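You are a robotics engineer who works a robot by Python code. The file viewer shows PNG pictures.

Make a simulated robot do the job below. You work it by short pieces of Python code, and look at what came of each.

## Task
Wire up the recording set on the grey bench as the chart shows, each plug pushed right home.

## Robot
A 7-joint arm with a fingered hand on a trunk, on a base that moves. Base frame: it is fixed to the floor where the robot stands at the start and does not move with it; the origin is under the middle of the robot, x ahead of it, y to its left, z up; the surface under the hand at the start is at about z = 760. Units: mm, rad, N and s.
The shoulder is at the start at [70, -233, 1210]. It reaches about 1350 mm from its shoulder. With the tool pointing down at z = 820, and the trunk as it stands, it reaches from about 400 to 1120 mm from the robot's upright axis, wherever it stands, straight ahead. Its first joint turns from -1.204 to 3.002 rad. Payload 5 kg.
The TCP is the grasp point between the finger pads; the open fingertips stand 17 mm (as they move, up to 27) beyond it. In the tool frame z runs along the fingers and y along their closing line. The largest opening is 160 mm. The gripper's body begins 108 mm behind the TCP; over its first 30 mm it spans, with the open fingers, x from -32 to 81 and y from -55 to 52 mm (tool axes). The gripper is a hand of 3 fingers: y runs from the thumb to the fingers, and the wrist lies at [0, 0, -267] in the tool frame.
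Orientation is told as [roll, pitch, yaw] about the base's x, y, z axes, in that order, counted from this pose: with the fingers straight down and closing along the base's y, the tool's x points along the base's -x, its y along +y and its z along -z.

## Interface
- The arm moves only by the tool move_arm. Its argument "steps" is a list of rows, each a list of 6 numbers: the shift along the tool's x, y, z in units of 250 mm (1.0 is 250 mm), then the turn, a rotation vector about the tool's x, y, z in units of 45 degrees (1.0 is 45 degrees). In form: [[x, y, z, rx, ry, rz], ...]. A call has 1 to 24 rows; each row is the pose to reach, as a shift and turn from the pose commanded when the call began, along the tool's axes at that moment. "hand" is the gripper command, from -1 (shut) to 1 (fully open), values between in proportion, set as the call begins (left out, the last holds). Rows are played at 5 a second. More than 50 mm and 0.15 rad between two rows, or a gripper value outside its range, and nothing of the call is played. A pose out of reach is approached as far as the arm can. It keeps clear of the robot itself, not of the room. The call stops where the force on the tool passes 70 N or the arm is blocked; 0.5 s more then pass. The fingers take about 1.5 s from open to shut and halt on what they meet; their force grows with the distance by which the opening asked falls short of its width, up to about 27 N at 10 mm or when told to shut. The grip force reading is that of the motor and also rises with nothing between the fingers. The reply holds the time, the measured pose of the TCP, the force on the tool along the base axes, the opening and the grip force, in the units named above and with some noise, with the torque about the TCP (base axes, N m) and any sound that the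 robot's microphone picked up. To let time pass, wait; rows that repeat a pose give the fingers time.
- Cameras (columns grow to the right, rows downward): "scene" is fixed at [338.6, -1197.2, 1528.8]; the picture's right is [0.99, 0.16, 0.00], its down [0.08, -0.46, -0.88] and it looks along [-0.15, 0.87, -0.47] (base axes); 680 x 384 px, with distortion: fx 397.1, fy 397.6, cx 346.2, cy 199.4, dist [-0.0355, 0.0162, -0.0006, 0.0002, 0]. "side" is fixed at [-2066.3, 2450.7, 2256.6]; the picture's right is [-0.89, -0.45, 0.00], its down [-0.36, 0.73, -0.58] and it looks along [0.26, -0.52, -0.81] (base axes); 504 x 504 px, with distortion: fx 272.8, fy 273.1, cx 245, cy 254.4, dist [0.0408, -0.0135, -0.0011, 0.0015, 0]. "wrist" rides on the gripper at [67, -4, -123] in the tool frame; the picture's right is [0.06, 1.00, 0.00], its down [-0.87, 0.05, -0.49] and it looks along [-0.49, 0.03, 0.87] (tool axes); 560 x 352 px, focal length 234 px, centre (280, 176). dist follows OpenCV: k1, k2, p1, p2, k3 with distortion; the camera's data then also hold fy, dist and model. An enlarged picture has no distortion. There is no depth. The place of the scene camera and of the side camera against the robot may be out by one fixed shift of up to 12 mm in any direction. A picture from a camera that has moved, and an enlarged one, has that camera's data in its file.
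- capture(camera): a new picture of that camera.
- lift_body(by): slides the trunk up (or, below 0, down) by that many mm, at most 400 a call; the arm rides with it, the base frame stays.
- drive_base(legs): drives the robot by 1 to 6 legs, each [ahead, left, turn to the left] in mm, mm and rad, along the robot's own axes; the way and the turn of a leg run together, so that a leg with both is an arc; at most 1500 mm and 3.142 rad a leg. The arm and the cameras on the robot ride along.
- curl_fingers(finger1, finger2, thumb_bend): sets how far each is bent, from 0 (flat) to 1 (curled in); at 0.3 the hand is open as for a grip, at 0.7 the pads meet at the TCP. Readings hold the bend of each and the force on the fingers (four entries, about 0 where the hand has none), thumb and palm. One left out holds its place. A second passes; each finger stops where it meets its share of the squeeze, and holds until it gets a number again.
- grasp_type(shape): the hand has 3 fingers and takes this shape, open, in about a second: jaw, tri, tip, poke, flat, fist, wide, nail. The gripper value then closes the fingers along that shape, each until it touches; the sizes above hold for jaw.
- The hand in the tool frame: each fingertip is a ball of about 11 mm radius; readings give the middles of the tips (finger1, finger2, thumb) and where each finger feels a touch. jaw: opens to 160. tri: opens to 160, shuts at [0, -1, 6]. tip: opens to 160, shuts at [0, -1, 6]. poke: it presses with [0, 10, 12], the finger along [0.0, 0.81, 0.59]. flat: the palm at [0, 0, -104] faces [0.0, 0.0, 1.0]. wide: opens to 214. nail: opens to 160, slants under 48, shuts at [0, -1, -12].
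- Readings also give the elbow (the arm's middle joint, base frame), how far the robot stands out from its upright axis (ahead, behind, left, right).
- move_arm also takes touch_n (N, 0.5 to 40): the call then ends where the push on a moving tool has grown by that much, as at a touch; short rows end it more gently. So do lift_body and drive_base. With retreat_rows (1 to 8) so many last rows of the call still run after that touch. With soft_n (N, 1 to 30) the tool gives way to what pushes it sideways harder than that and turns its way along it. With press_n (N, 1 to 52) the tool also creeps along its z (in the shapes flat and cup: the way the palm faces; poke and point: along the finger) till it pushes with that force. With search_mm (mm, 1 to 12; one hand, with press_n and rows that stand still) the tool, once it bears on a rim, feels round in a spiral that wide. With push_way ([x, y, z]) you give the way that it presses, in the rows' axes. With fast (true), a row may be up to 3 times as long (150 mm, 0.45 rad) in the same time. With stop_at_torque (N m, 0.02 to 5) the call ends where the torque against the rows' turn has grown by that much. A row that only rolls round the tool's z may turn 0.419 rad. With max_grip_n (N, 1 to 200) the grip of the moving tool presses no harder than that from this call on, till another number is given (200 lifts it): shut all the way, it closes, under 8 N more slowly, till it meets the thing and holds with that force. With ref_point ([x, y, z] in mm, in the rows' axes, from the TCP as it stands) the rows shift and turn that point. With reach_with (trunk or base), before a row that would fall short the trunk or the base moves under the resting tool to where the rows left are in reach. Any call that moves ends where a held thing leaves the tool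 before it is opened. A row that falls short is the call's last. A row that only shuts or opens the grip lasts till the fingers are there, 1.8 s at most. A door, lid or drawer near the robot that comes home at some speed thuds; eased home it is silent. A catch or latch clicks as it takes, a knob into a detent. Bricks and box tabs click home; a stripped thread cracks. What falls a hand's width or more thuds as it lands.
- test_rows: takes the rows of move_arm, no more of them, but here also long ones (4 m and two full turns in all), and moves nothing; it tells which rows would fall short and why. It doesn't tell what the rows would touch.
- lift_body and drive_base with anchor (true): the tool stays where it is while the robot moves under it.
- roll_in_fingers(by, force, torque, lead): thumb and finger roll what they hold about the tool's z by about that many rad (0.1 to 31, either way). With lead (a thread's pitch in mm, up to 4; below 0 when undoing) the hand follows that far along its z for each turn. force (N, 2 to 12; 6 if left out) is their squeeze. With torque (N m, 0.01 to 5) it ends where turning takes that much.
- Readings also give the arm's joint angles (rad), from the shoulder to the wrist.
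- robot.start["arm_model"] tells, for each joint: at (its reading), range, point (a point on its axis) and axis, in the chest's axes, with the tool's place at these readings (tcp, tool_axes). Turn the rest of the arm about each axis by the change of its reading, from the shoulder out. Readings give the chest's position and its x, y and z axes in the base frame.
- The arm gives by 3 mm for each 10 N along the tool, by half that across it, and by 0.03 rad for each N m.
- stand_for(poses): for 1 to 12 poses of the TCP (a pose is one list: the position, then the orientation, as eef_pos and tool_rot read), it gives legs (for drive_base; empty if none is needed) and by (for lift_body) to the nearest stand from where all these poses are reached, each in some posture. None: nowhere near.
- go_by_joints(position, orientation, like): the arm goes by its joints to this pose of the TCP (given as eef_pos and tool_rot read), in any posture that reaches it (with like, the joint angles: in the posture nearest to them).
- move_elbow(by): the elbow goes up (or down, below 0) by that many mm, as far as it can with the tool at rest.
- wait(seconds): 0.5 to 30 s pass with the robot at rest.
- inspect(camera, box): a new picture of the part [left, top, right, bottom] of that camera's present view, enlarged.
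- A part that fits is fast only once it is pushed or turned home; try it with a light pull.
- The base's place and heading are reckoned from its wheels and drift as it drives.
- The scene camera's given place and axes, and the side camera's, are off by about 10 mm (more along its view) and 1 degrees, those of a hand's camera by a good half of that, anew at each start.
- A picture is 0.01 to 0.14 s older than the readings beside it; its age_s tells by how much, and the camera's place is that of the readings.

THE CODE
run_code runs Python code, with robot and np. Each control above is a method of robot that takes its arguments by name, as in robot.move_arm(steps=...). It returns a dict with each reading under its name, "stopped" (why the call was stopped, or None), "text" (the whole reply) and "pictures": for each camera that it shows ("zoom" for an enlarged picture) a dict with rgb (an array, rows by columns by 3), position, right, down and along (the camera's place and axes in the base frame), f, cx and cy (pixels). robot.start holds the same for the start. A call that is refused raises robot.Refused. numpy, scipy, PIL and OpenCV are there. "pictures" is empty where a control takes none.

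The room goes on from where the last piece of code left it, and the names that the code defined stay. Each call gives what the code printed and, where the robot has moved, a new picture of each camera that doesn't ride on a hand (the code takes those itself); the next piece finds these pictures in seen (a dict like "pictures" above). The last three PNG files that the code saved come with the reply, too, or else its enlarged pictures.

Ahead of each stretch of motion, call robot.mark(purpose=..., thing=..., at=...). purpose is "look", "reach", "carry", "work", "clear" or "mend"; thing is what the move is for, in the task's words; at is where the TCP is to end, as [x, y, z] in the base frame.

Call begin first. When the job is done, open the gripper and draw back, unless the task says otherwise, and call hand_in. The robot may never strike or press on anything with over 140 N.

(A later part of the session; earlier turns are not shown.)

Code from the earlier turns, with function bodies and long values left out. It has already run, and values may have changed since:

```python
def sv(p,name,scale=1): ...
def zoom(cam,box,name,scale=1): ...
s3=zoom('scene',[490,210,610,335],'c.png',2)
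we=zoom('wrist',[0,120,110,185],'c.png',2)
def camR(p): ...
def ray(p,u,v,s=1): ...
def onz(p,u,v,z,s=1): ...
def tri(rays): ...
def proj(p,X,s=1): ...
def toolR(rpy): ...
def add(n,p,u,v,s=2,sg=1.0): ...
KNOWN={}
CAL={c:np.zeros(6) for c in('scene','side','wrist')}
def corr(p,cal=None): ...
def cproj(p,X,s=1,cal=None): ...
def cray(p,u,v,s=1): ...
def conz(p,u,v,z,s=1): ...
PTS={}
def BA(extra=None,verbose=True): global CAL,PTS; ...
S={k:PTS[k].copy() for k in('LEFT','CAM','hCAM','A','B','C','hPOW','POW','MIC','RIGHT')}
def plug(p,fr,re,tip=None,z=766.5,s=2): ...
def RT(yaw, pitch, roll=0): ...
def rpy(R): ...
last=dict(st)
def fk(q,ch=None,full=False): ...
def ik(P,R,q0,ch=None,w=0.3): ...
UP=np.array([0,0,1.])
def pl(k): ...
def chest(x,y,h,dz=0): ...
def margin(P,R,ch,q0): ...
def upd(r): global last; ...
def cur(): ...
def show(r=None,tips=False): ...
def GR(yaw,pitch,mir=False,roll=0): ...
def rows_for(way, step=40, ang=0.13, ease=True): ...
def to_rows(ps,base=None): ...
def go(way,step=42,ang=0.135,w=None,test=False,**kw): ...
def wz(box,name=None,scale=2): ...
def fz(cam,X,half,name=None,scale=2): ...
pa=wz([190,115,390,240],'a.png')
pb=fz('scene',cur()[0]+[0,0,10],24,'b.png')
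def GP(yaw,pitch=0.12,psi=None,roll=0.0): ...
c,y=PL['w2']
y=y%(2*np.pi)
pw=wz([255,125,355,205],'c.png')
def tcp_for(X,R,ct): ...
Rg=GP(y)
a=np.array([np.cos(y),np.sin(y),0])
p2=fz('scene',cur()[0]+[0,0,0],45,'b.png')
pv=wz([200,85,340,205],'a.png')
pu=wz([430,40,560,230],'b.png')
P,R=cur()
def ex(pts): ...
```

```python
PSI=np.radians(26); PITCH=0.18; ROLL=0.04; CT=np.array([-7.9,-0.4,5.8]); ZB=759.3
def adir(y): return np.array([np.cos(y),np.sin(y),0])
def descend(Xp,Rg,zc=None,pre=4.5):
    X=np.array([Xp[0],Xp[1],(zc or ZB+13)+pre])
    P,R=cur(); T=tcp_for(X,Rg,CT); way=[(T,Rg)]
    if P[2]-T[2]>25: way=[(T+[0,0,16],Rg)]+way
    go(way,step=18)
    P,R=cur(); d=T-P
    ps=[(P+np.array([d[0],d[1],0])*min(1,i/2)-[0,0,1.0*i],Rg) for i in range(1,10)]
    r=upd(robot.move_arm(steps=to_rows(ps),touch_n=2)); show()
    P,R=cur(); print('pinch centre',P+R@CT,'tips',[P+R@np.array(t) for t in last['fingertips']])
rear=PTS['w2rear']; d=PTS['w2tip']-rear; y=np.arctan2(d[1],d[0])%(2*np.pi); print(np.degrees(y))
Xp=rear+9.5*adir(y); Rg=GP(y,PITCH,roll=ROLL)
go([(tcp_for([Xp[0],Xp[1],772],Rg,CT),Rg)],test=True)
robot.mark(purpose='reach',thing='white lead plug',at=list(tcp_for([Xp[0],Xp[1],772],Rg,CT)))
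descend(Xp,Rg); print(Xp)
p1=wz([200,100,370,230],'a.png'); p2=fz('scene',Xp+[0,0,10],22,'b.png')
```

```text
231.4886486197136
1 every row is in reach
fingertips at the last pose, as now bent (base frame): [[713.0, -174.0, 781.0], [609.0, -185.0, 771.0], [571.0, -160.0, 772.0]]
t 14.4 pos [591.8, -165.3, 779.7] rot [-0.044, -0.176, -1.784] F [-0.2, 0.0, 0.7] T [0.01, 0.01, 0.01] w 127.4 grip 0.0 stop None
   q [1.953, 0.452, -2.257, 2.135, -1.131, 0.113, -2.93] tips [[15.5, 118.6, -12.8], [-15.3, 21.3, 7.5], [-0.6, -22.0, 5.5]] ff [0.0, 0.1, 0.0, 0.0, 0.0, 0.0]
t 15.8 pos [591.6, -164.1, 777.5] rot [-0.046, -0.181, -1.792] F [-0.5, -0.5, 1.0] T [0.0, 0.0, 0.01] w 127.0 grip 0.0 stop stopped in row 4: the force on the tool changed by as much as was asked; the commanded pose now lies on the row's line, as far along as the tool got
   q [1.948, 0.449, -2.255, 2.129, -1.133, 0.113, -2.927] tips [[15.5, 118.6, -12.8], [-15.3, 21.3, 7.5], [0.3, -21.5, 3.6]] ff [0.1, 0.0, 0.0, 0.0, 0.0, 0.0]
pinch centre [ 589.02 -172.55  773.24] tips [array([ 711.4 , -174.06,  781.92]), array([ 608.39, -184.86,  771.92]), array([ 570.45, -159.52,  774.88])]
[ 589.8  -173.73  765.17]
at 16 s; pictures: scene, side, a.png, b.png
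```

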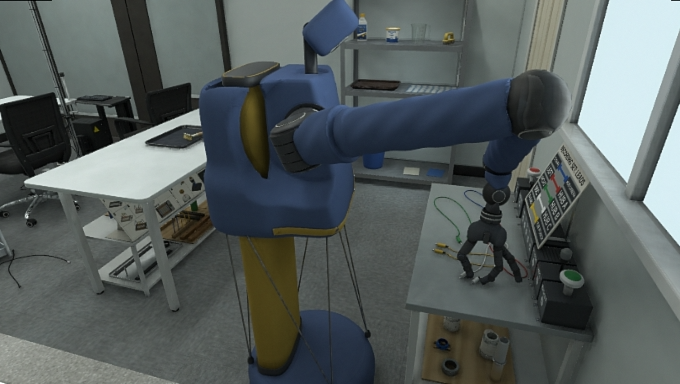

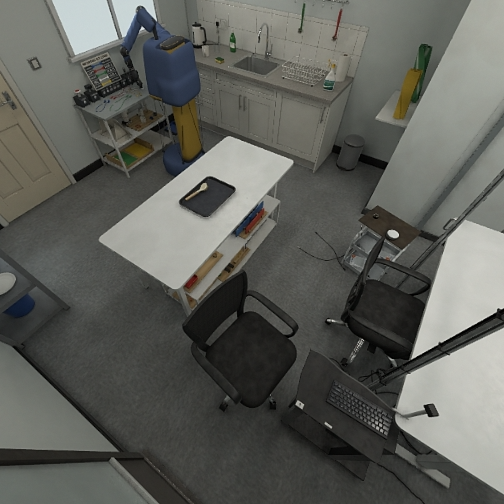

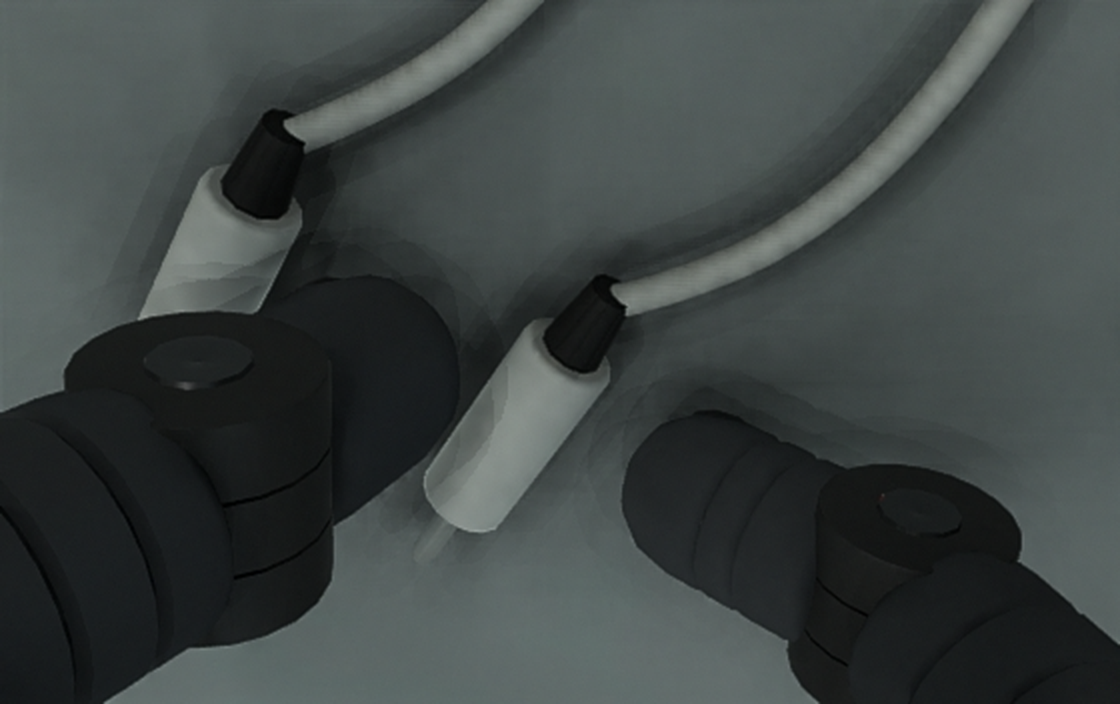

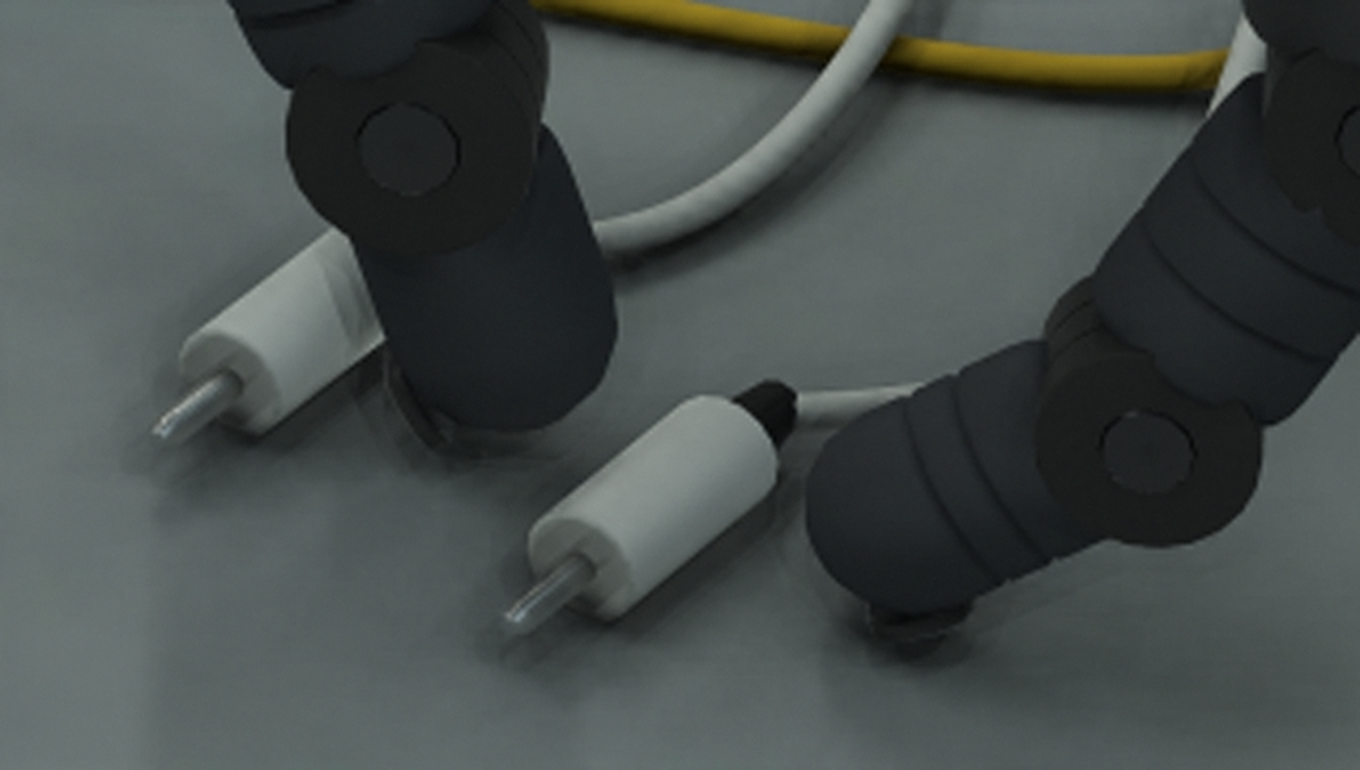

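```python
r=upd(robot.curl_fingers(finger2=0.8,thumb_bend=0.8)); print(r['text'])
P,R=cur(); print([P+R@np.array(t) for t in last['fingertips']])
p1=wz([200,100,370,230],'a.png'); p2=fz('scene',Xp+[0,0,10],22,'b.png')
```

```text
t: 16.7
eef_pos: [591.6, -164.1, 777.9]
tool_rot: [-0.044, -0.179, -1.792]
wrist_force: [-0.3, -0.5, -0.2]
mean force: [-0.6, -0.1, 0.85]
ft_torque: [0.04, 0.02, -0.04]
width: 110.3
gripper_force: 10.6
shape: fingers
bend: [0.08, 0.71, 0.79]
finger forces: [0.0, 10.2, 0.1, 0.1, 10.9, 0.0]
fingertips: [[15.5, 118.6, -12.8], [-14.1, 10.7, 3.3], [0.7, -4.8, -2.3]]
touch: [-, [-9.3, 7.8, 15.0], [-7.1, -4.2, 11.1]]
joint angles: [1.948, 0.449, -2.255, 2.129, -1.133, 0.113, -2.925]
elbow: [559.3, -449.3, 1379.8]
trunk travel left (down, up): [-598.0, 342.0]
robot x, y, heading: [-2.4, -3.1, -0.001]
stands out: [727.0, 280.0, 280.0, 549.0]
chest position: [5.4, -3.8, 1207.6]
chest axes: [[1.0, 0.0, -0.0044], [0.0, 1.0, 0.0031], [0.0044, -0.0031, 1.0]]
[array([ 711.39, -174.02,  782.59]), array([ 598.7, -180.6,  776.7]), array([ 587.27, -161.96,  780.24])]
at 17 s; pictures: scene, side, a.png, b.png
```

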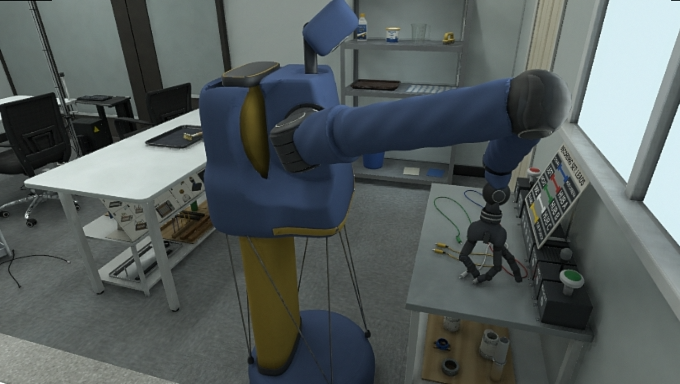

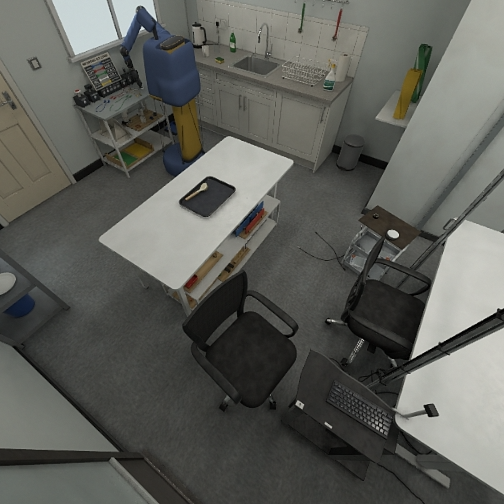

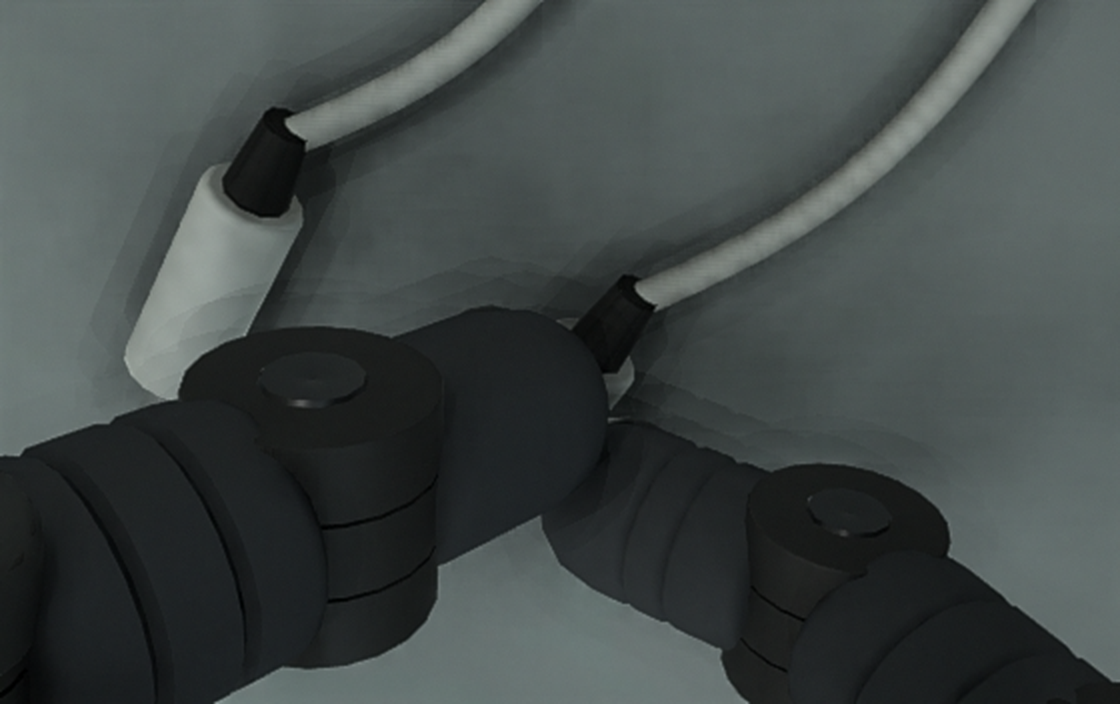

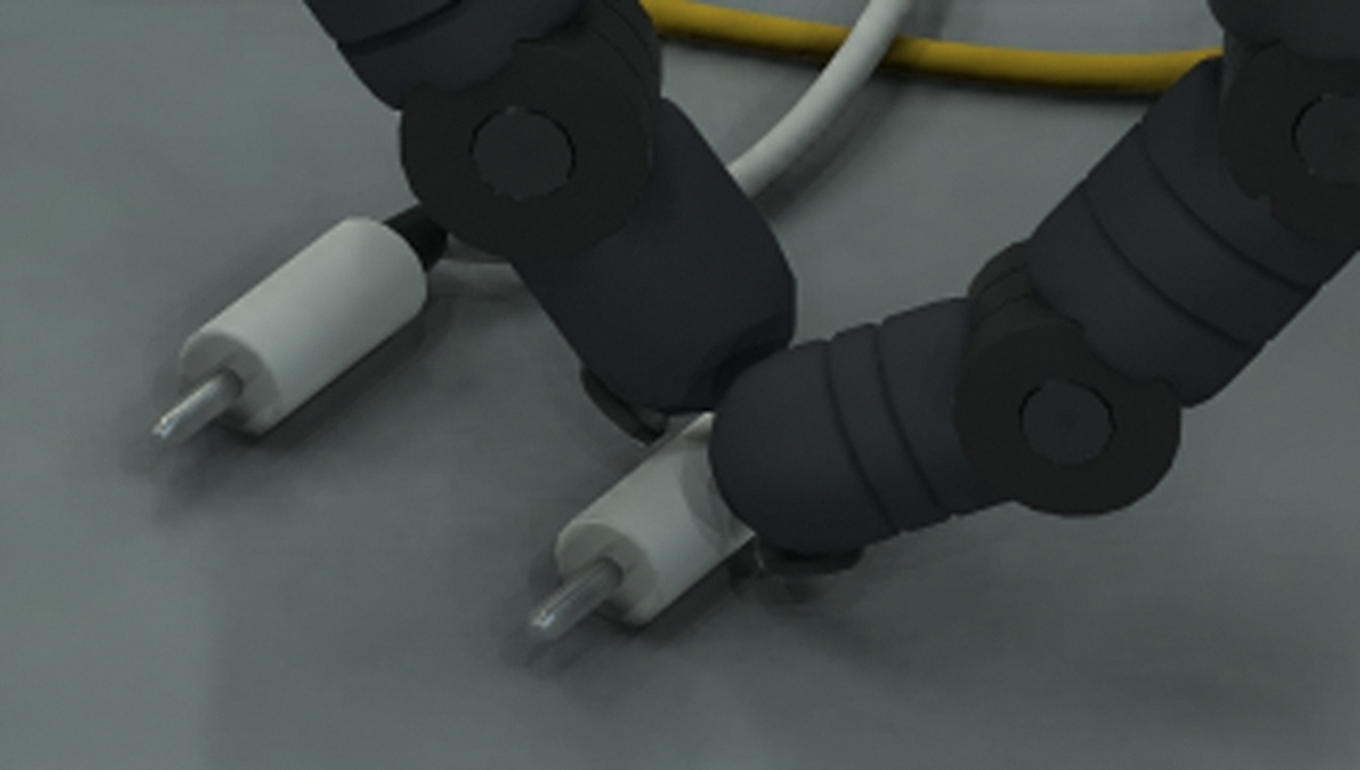

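```python
P,R=cur(); print(last['touch'])
tip=conz(p2,535,630,765.3,2); fr=conz(p2,606,573,765.3,2); bt=conz(p1,637,292,765.3,2); print(tip,fr,bt)
a=(tip-bt)/np.linalg.norm(tip-bt); l=np.cross(UP,a); print(np.degrees(np.arctan2(a[1],a[0])),np.linalg.norm(tip-bt))
def pf(X): d=X-(bt+9.8*a); return np.array([d@a,d@l,d[2]])
for t in last['fingertips'][1:]+[t for t in last['touch'] if t is not None and len(t)==3]: print(pf(P+R@np.array(t)))
```

```text
[None, [-9.3, 7.8, 15.0], [-7.1, -4.2, 11.1]]
[ 572.46 -198.8   765.3 ] [ 580.69 -188.63  765.3 ] [ 602.79 -161.73  765.3 ]
-129.2893122403595 47.89642696935969
[ 7.4   8.79 11.4 ]
[  0.21 -11.86  14.94]
[ 6.55  4.54 -0.83]
[ 9.2  -7.34  3.13]
at 17 s; pictures: none, as the robot has not moved
```

```python
robot.mark(purpose='carry',thing='white lead plug to MIC',at=[735,-200,815])
P,R=cur()
go([(P+[0,0,40],R)],step=8); print(last['touch'])
p1=wz([200,100,370,230],'a.png'); p2=fz('scene',Xp+[0,0,40],22,'b.png'); p3=fz('scene',Xp+[60,80,0],70,'c.png')
```

```text
t 18.3 pos [592.8, -163.9, 818.7] rot [-0.042, -0.177, -1.791] F [0.2, -0.2, -0.5] T [0.03, 0.01, 0.0] w 110.3 grip 9.9 stop None
   q [2.004, 0.464, -2.224, 2.152, -1.164, 0.171, -2.923] tips [[15.5, 118.6, -12.8], [-14.1, 10.7, 3.3], [0.7, -4.8, -2.3]] ff [0.0, 9.9, 0.1, 0.0, 9.8, 0.0]
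[None, [-8.8, 5.9, 15.5], [-7.1, -4.7, 11.4]]
at 18 s; pictures: scene, side, a.png, b.png, c.png
```

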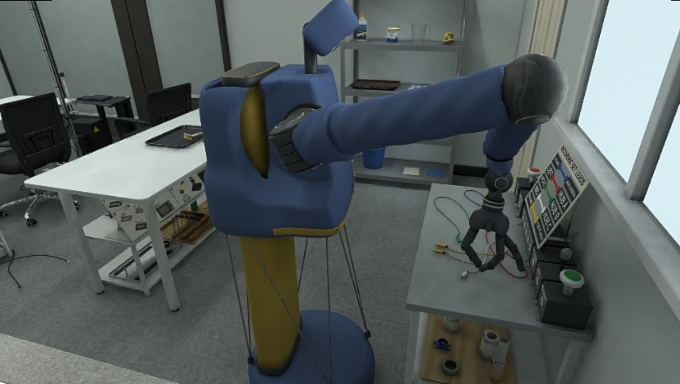

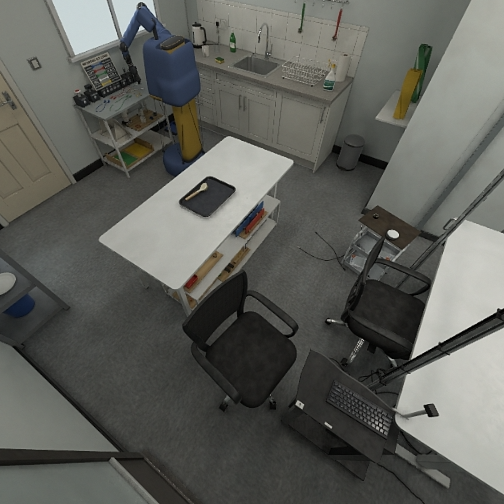

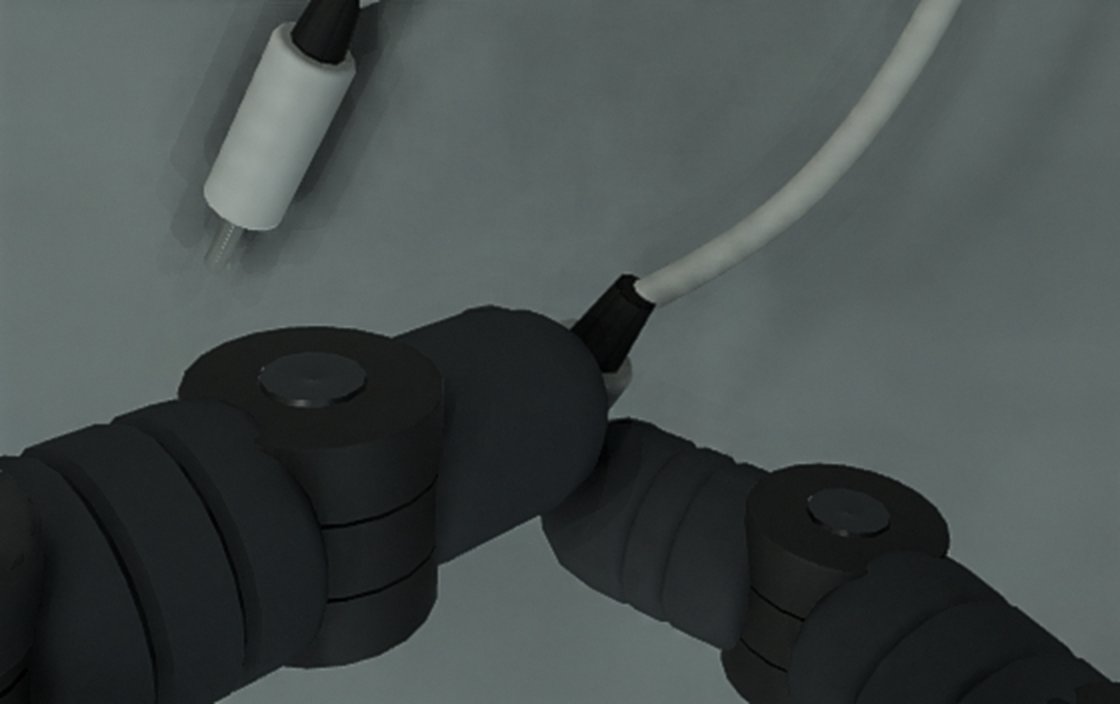

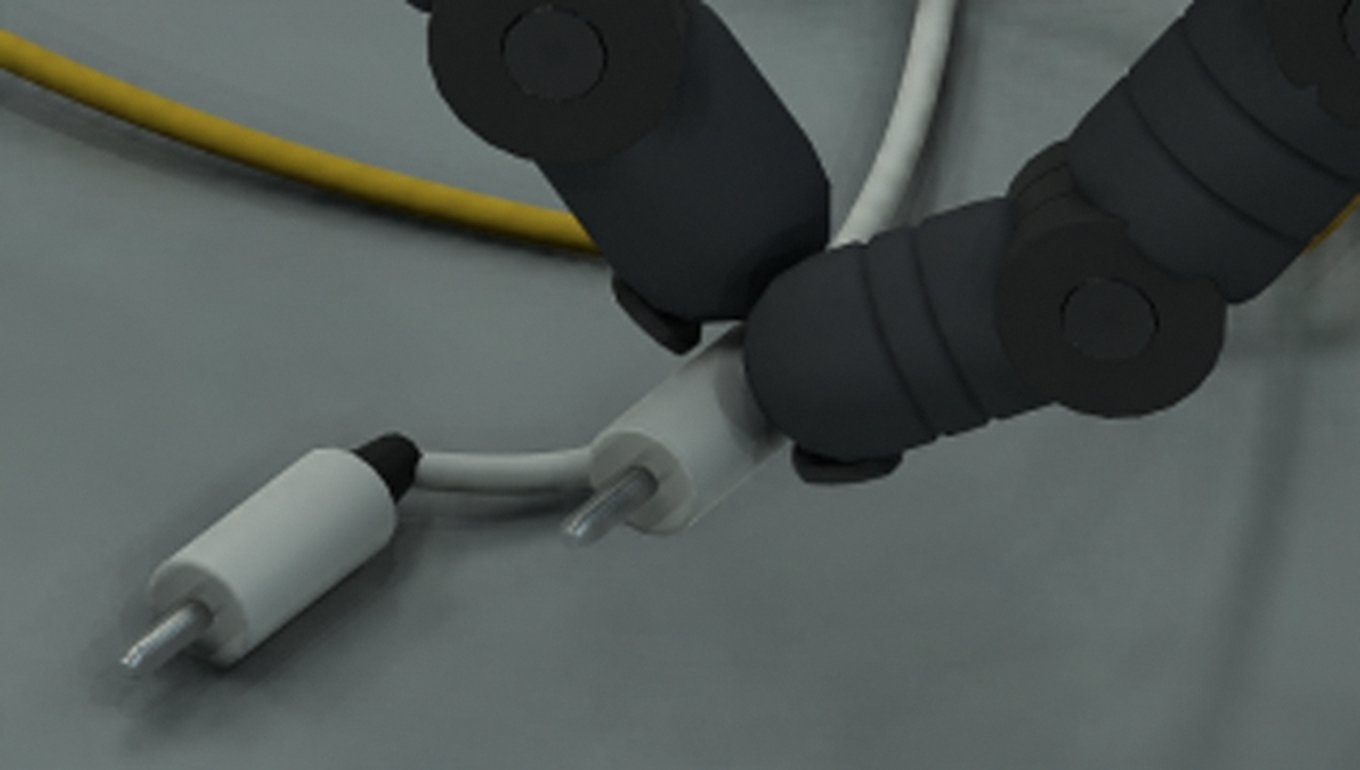

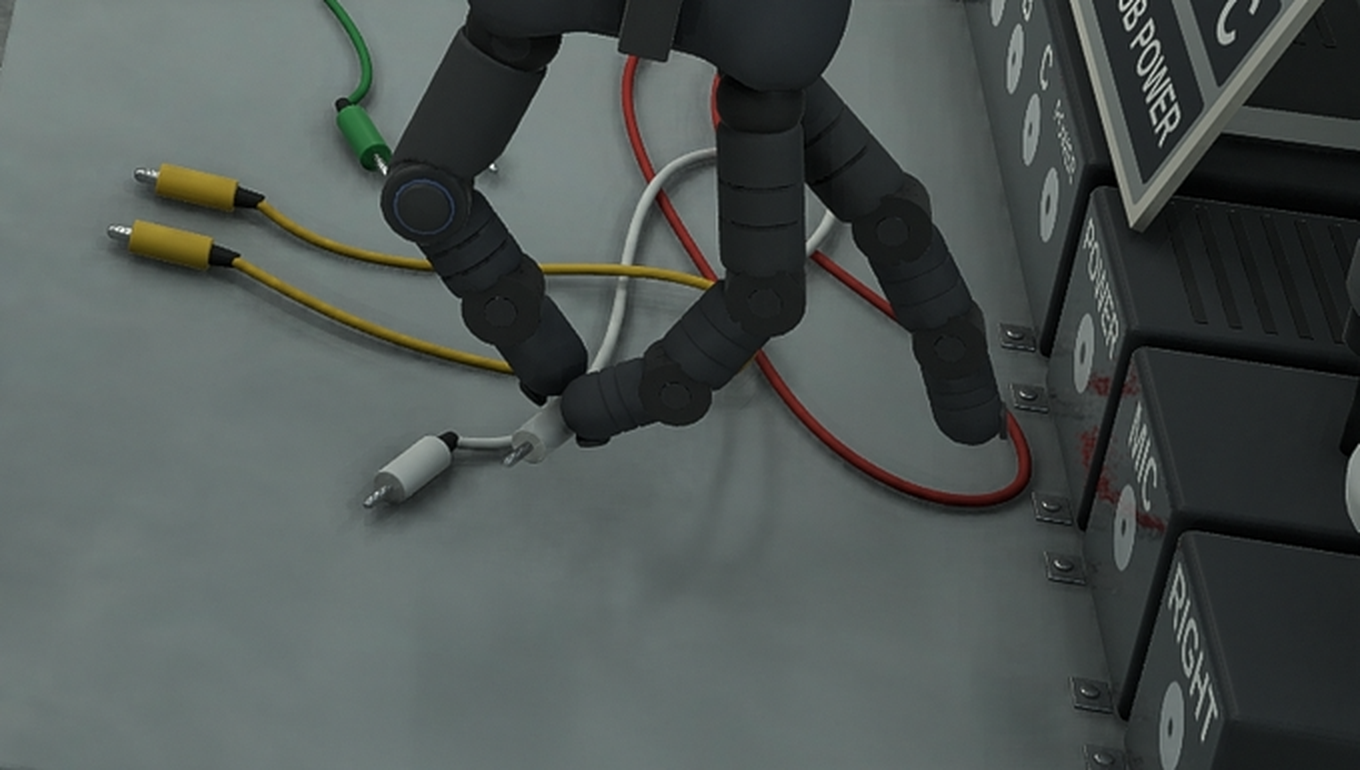

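```python
Pg,Rg_=P.copy(),R.copy()   # pose at the pinch
def frame(a,up=UP):
    a=a/np.linalg.norm(a); l=np.cross(up,a); l/=np.linalg.norm(l); return np.array([a,l,np.cross(a,l)]).T
H={'tip':Rg_.T@(tip-Pg),'R':Rg_.T@frame(a)}
P,R=cur(); print(cproj(p2,P+R@H['tip'],2),cproj(p1,P+R@(H['tip']-47.9*H['R'][:,0]),2))
S={k:PTS[k].copy() for k in S}
XY=np.array([S[k][:2] for k in S]); m=np.polyfit(XY[:,1],XY[:,0],1); YAW=-np.arctan(m[0]); NF=adir(YAW); LF=np.cross(UP,NF); print(np.degrees(YAW))
def hold_pose(Xtip,yaw=None,Fr=None):
    Fr=frame(adir(YAW if yaw is None else yaw)) if Fr is None else Fr
    R=Fr@H['R'].T; return np.array(Xtip)-R@H['tip'],R
def hp_mid(Xm,yaw):
    return hold_pose(np.array(Xm)+32*adir(yaw),yaw)
way=[hp_mid([595,-180,825],np.radians(190)),hp_mid([610,-190,835],np.radians(110)),hp_mid([655,-192,822],np.radians(30)),hold_pose(S['MIC']-25*NF)]
go(way,test=True)
robot.mark(purpose='carry',thing='white lead plug to MIC',at=list(way[-1][0]))
go(way); print(last['touch'])
p1=wz([200,100,370,230],'a.png'); p2=fz('scene',S['MIC']-25*NF,24,'b.png'); p3=wz(None,'c.png')
```

```text
[576.85 530.01] [635.6  309.83]
-7.38171539026295
31 every row is in reach
fingertips at the last pose, as now bent (base frame): [[638.0, -91.0, 819.0], [704.0, -183.0, 815.0], [694.0, -203.0, 818.0]]
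t 19.9 pos [601.4, -170.0, 837.0] rot [-0.045, -0.182, -2.419] F [0.3, 0.8, 0.7] T [0.03, 0.01, -0.01] w 107.7 grip 0.1 stop stopped in row 7: the held thing left the tool; the commanded pose is now the measured one
   q [1.997, 0.545, -2.178, 2.103, -1.178, 0.281, -2.403] tips [[15.5, 118.6, -12.8], [-15.2, 4.8, -0.1], [0.2, -3.3, -4.1]] ff [0.1, 0.0, 0.1, 0.1, 0.0, 0.0]
Traceback (most recent call last):
  File "code23", line 16, in <module>
    go(way); print(last['touch'])
                   ~~~~^^^^^^^^^
KeyError: 'touch'
at 20 s; pictures: scene, side
```

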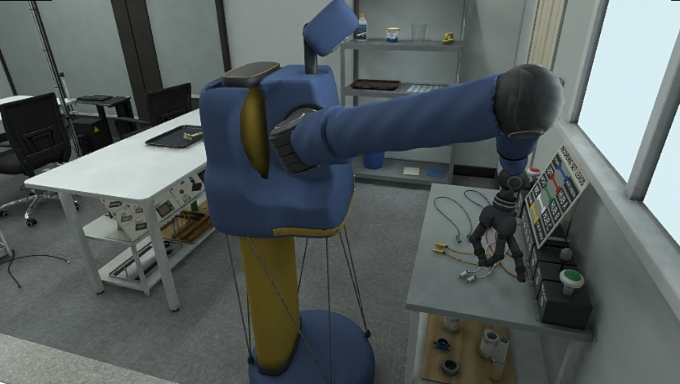

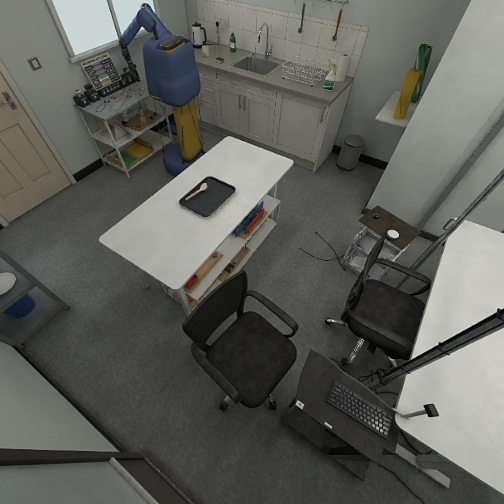

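```python
p1=wz(None,'a.png'); p2=fz('scene',[580,-160,770],26,'b.png'); p3=fz('side',[620,-100,770],16,'c.png'); print(last['text'])
```

```text
t: 19.9
eef_pos: [601.4, -170.0, 837.0]
tool_rot: [-0.045, -0.182, -2.419]
wrist_force: [0.3, 0.8, 0.7]
ft_torque: [0.03, 0.01, -0.01]
width: 107.7
gripper_force: 0.1
shape: fingers
bend: [0.08, 0.73, 0.78]
finger forces: [0.1, 0.0, 0.1, 0.1, 0.0, 0.0]
fingertips: [[15.5, 118.6, -12.8], [-15.2, 4.8, -0.1], [0.2, -3.3, -4.1]]
joint angles: [1.997, 0.545, -2.178, 2.103, -1.178, 0.281, -2.403]
elbow: [530.2, -498.1, 1394.6]
joints allow a turn about the tool's z of: [5.411, -0.524]
trunk travel left (down, up): [-597.0, 343.0]
robot x, y, heading: [-2.4, -3.1, -0.001]
stands out: [708.0, 280.0, 280.0, 597.0]
chest position: [6.0, -4.0, 1206.8]
chest axes: [[1.0, -0.0001, -0.0045], [0.0001, 1.0, 0.003], [0.0045, -0.003, 1.0]]
stopped in row 7: the held thing left the tool; the commanded pose is now the measured one
at 20 s; pictures: a.png, b.png, c.png
```

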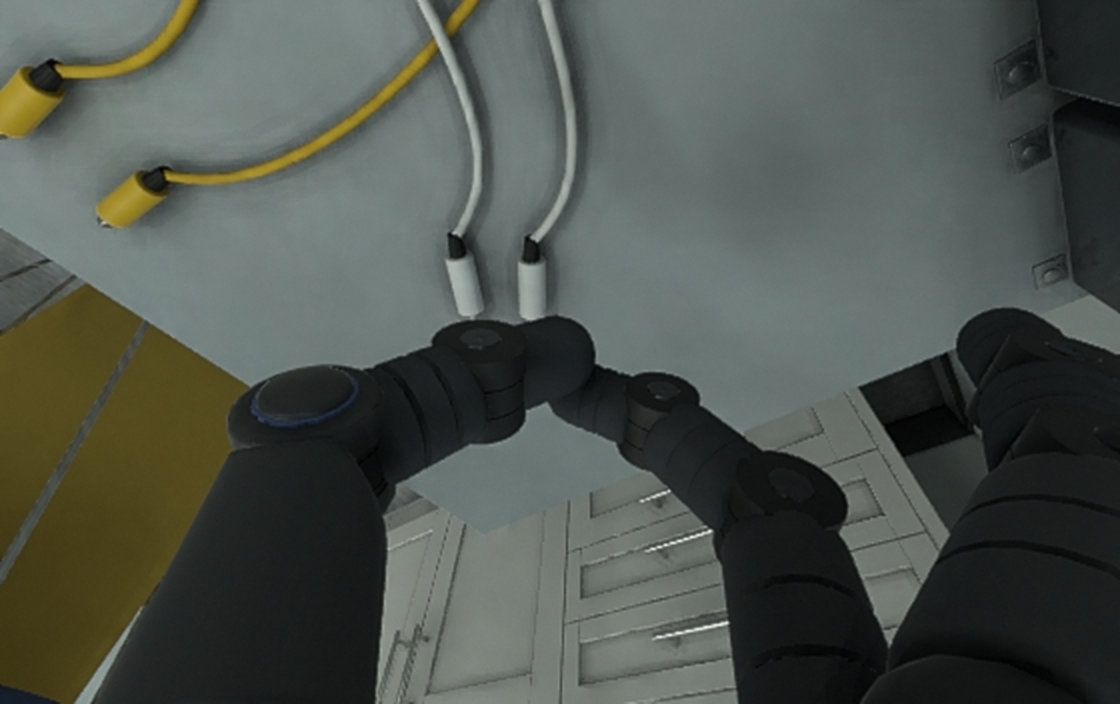

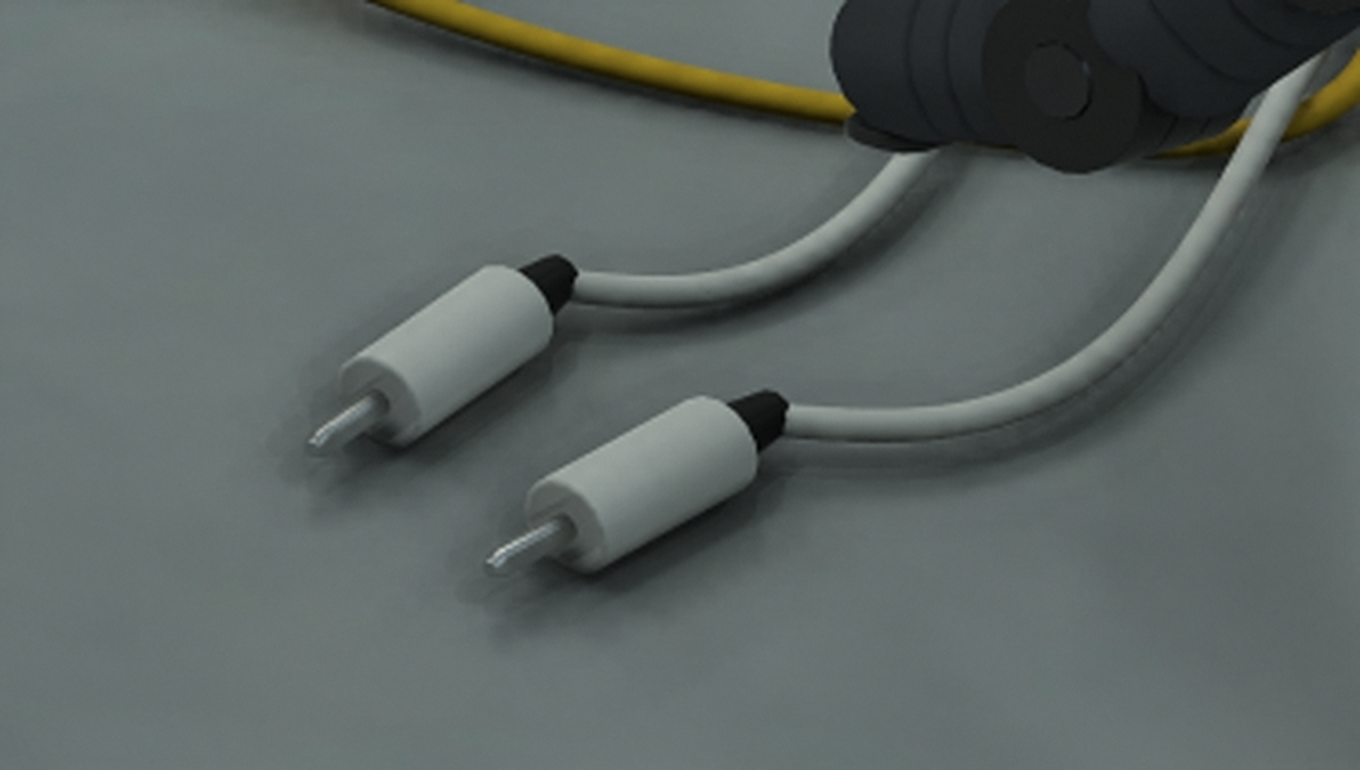

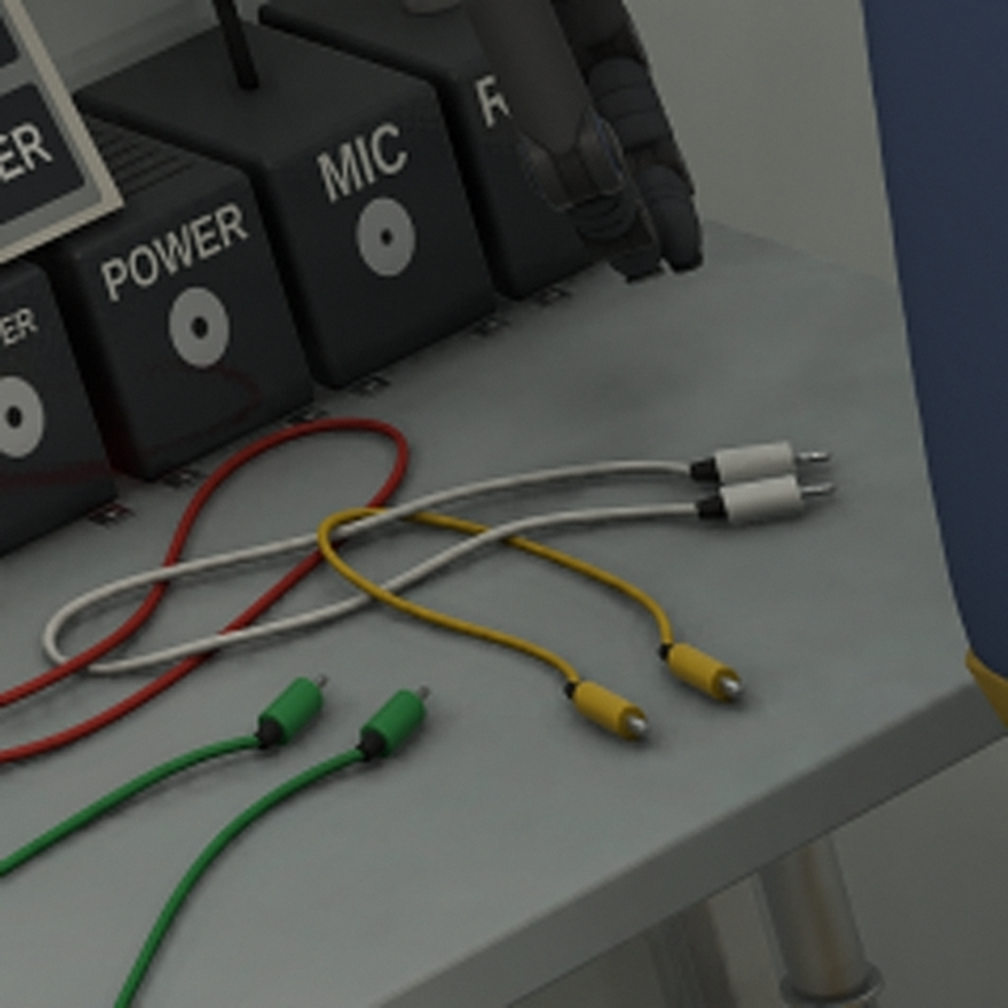

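```python
t2=conz(p2,492,567,765.3,2); b2=conz(p2,773,407,765.3,2); t1=conz(p2,314,446,765.3,2); b1=conz(p2,563,272,765.3,2)
print(t1,b1,PTS['w1tip'],PTS['w1boot'],t2,b2)
# nail geometry in the tool frame, from the earlier pictures
def tool_pt(p,u,v,x,s=2):
    o,d=cray(p,u,v,s); o=p['Rt'].T@(o-p['Pt']); d=p['Rt'].T@d; return o+d*(x-o[0])/d[0]
full=dict(pa); full.update(f=234.4,cx=280,cy=176)
for nm,uv,x in [('f1 knuckle',(768,307),27),('f2 knuckle',(737,412),-2),('th knuckle',(374,336),14),('th mid',(183,413),17),('f1 mid',(975,395),28)]: print(nm,tool_pt(full,*uv,x))
for nm,a,b in [('f1 knuckle',(full,768,307),(pb,272,127)),('th knuckle',(full,374,336),(pb,1130,508))]:
    X,e=tri([cray(*a,2),cray(*b,2)]); print(nm,pa['Rt'].T@(X-pa['Pt']),e)
g1=fz('scene',[800,-200,880],40,'a.png'); g2=fz('side',[850,370,870],16,'b.png'); g3=fz('side',[790,-230,880],16,'c.png')
```

```text
[ 535.73 -171.46  765.3 ] [ 569.48 -132.28  765.3 ] [ 538.03 -173.55  765.27] [ 569.82 -133.19  765.48] [ 554.16 -191.68  765.3 ] [ 591.23 -155.88  765.3 ]
f1 knuckle [ 27.    43.44 -24.16]
f2 knuckle [ -2.    43.21 -25.15]
th knuckle [ 14.   -47.24 -24.13]
th mid [ 17.   -65.99 -59.65]
f1 mid [ 28.    63.79 -59.13]
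f1 knuckle [ 24.73  46.86 -18.43] [0.44 0.44]
th knuckle [ 11.92 -48.5  -19.59] [0.6 0.6]
at 20 s; pictures: a.png, b.png, c.png
```

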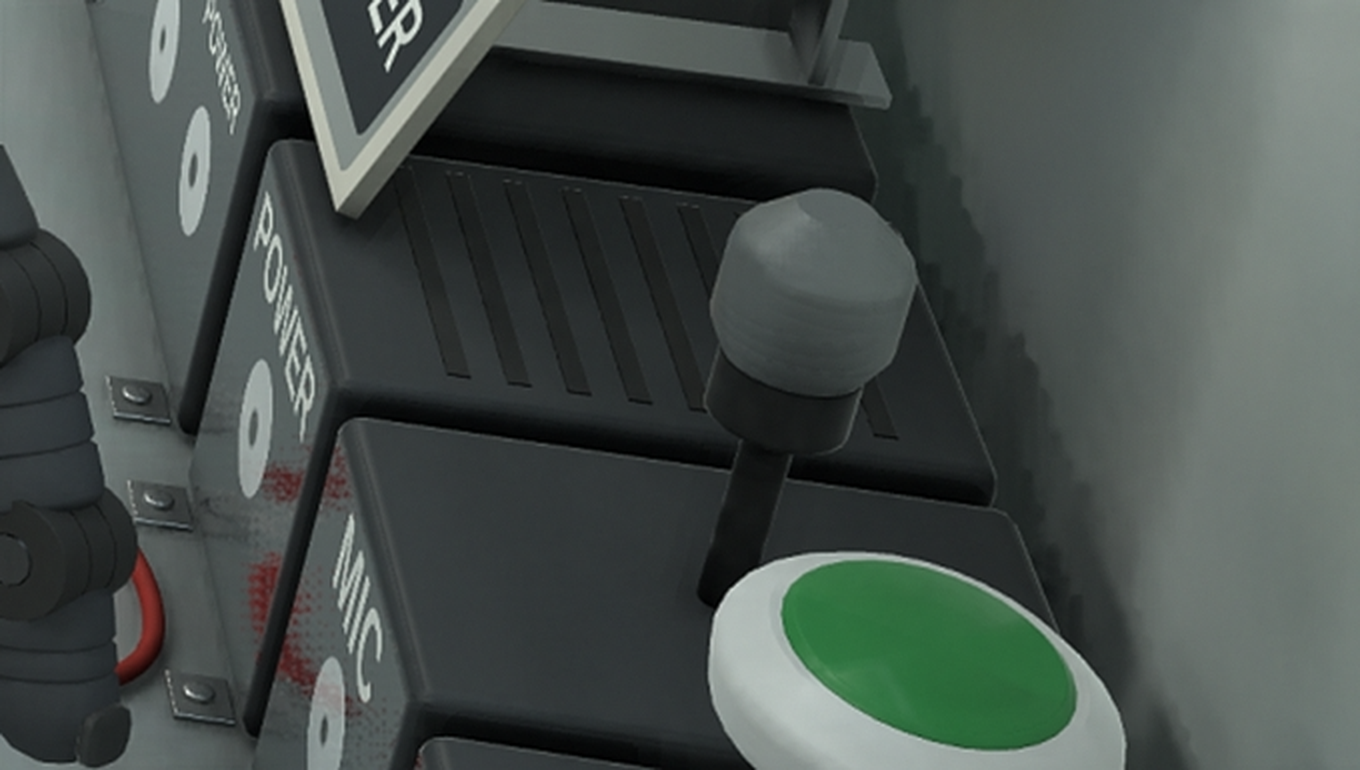

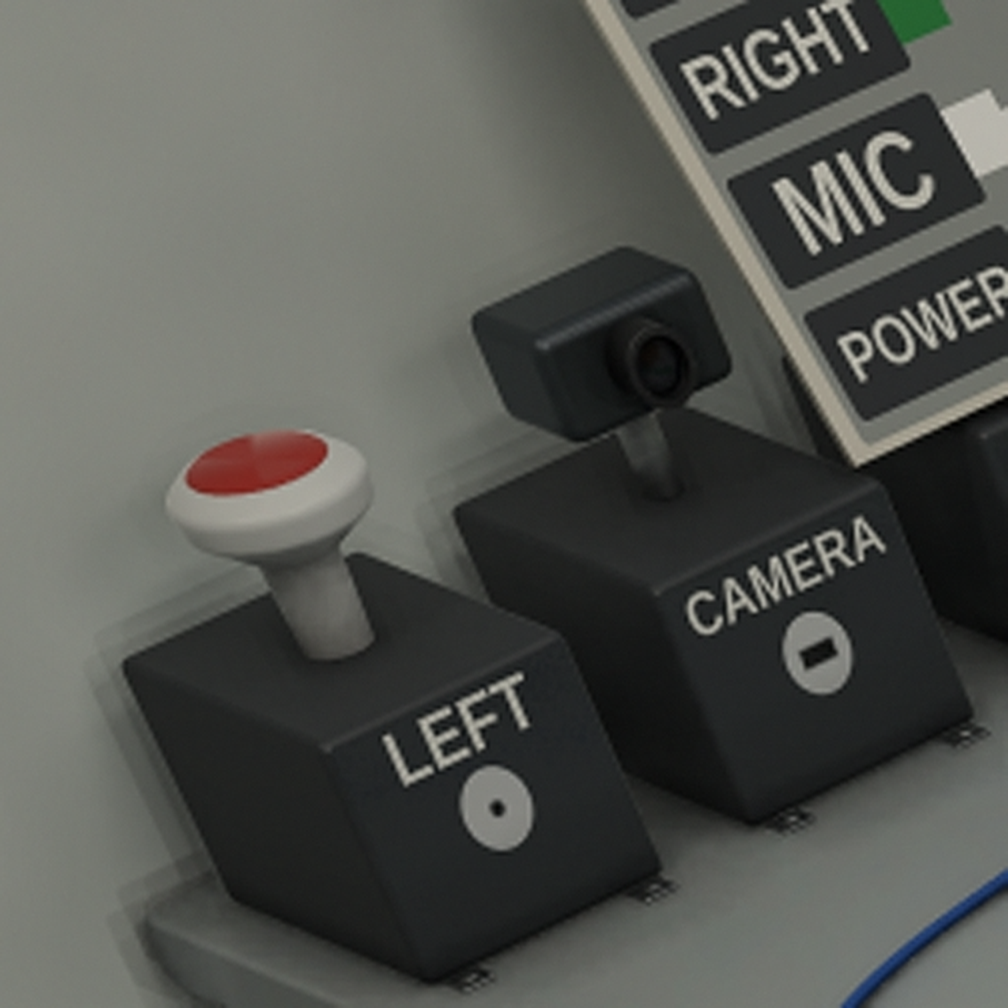

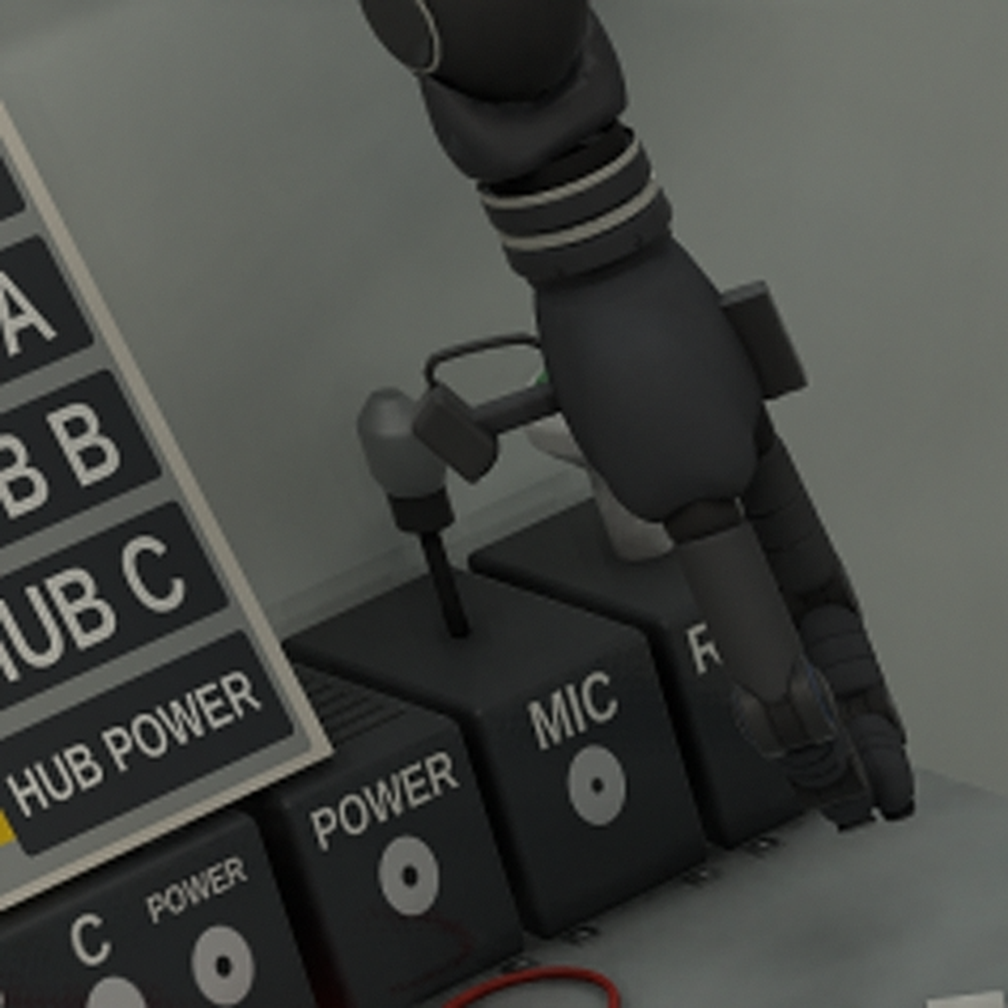

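```python
t2=t2+np.array([2.0,-1.8,0]); b2=b2+np.array([0.8,-1.0,0]); d=t2-b2; y=np.arctan2(d[1],d[0])%(2*np.pi); a=adir(y); l=np.cross(UP,a); rear=b2+9.7*a
print(np.degrees(y),rear,(PTS['w1rear']-rear)@l,(PTS['w1tip']-t2)@l)
robot.mark(purpose='mend',thing='white lead plug',at=list(rear+14*a+35*l+[0,0,12]))
r=upd(robot.curl_fingers(finger2=0.665,thumb_bend=0.665))
Rg=GP(y,0.05,psi=np.radians(20),roll=0.0)
X=rear+13*a+4.0*l
T=tcp_for([X[0],X[1],ZB+16.5],Rg,CT)
go([(T+[0,0,22],Rg),(T+[0,0,6],Rg)],step=20)
P,R=cur(); print([ (lambda d:(round(d@a,1),round(d@l,1),round(d[2]+6,1)))(P+R@np.array(t)-rear) for t in last['fingertips']])
p1=wz([200,100,370,230],'a.png'); p2=fz('scene',X+[0,0,10],22,'b.png')
```

```text
225.58057999193363 [ 585.24 -163.81  765.3 ] -31.25765775500384 -26.89598983759731
t 22.3 pos [582.2, -169.8, 788.0] rot [-0.013, -0.044, -1.998] F [0.4, -0.6, 0.3] T [0.0, -0.04, -0.01] w 124.9 grip 0.0 stop None
   q [1.948, 0.583, -2.224, 2.21, -1.077, 0.03, -2.759] tips [[15.5, 118.6, -12.8], [-15.4, 17.8, 5.8], [0.4, -19.3, 4.1]] ff [0.0, 0.0, 0.0, 0.1, 0.0, 0.0]
[(np.float64(-49.1), np.float64(108.2), np.float64(39.3)), (np.float64(15.1), np.float64(24.0), np.float64(23.4)), (np.float64(12.8), np.float64(-16.2), np.float64(24.8))]
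at 22 s; pictures: scene, side, a.png, b.png
```

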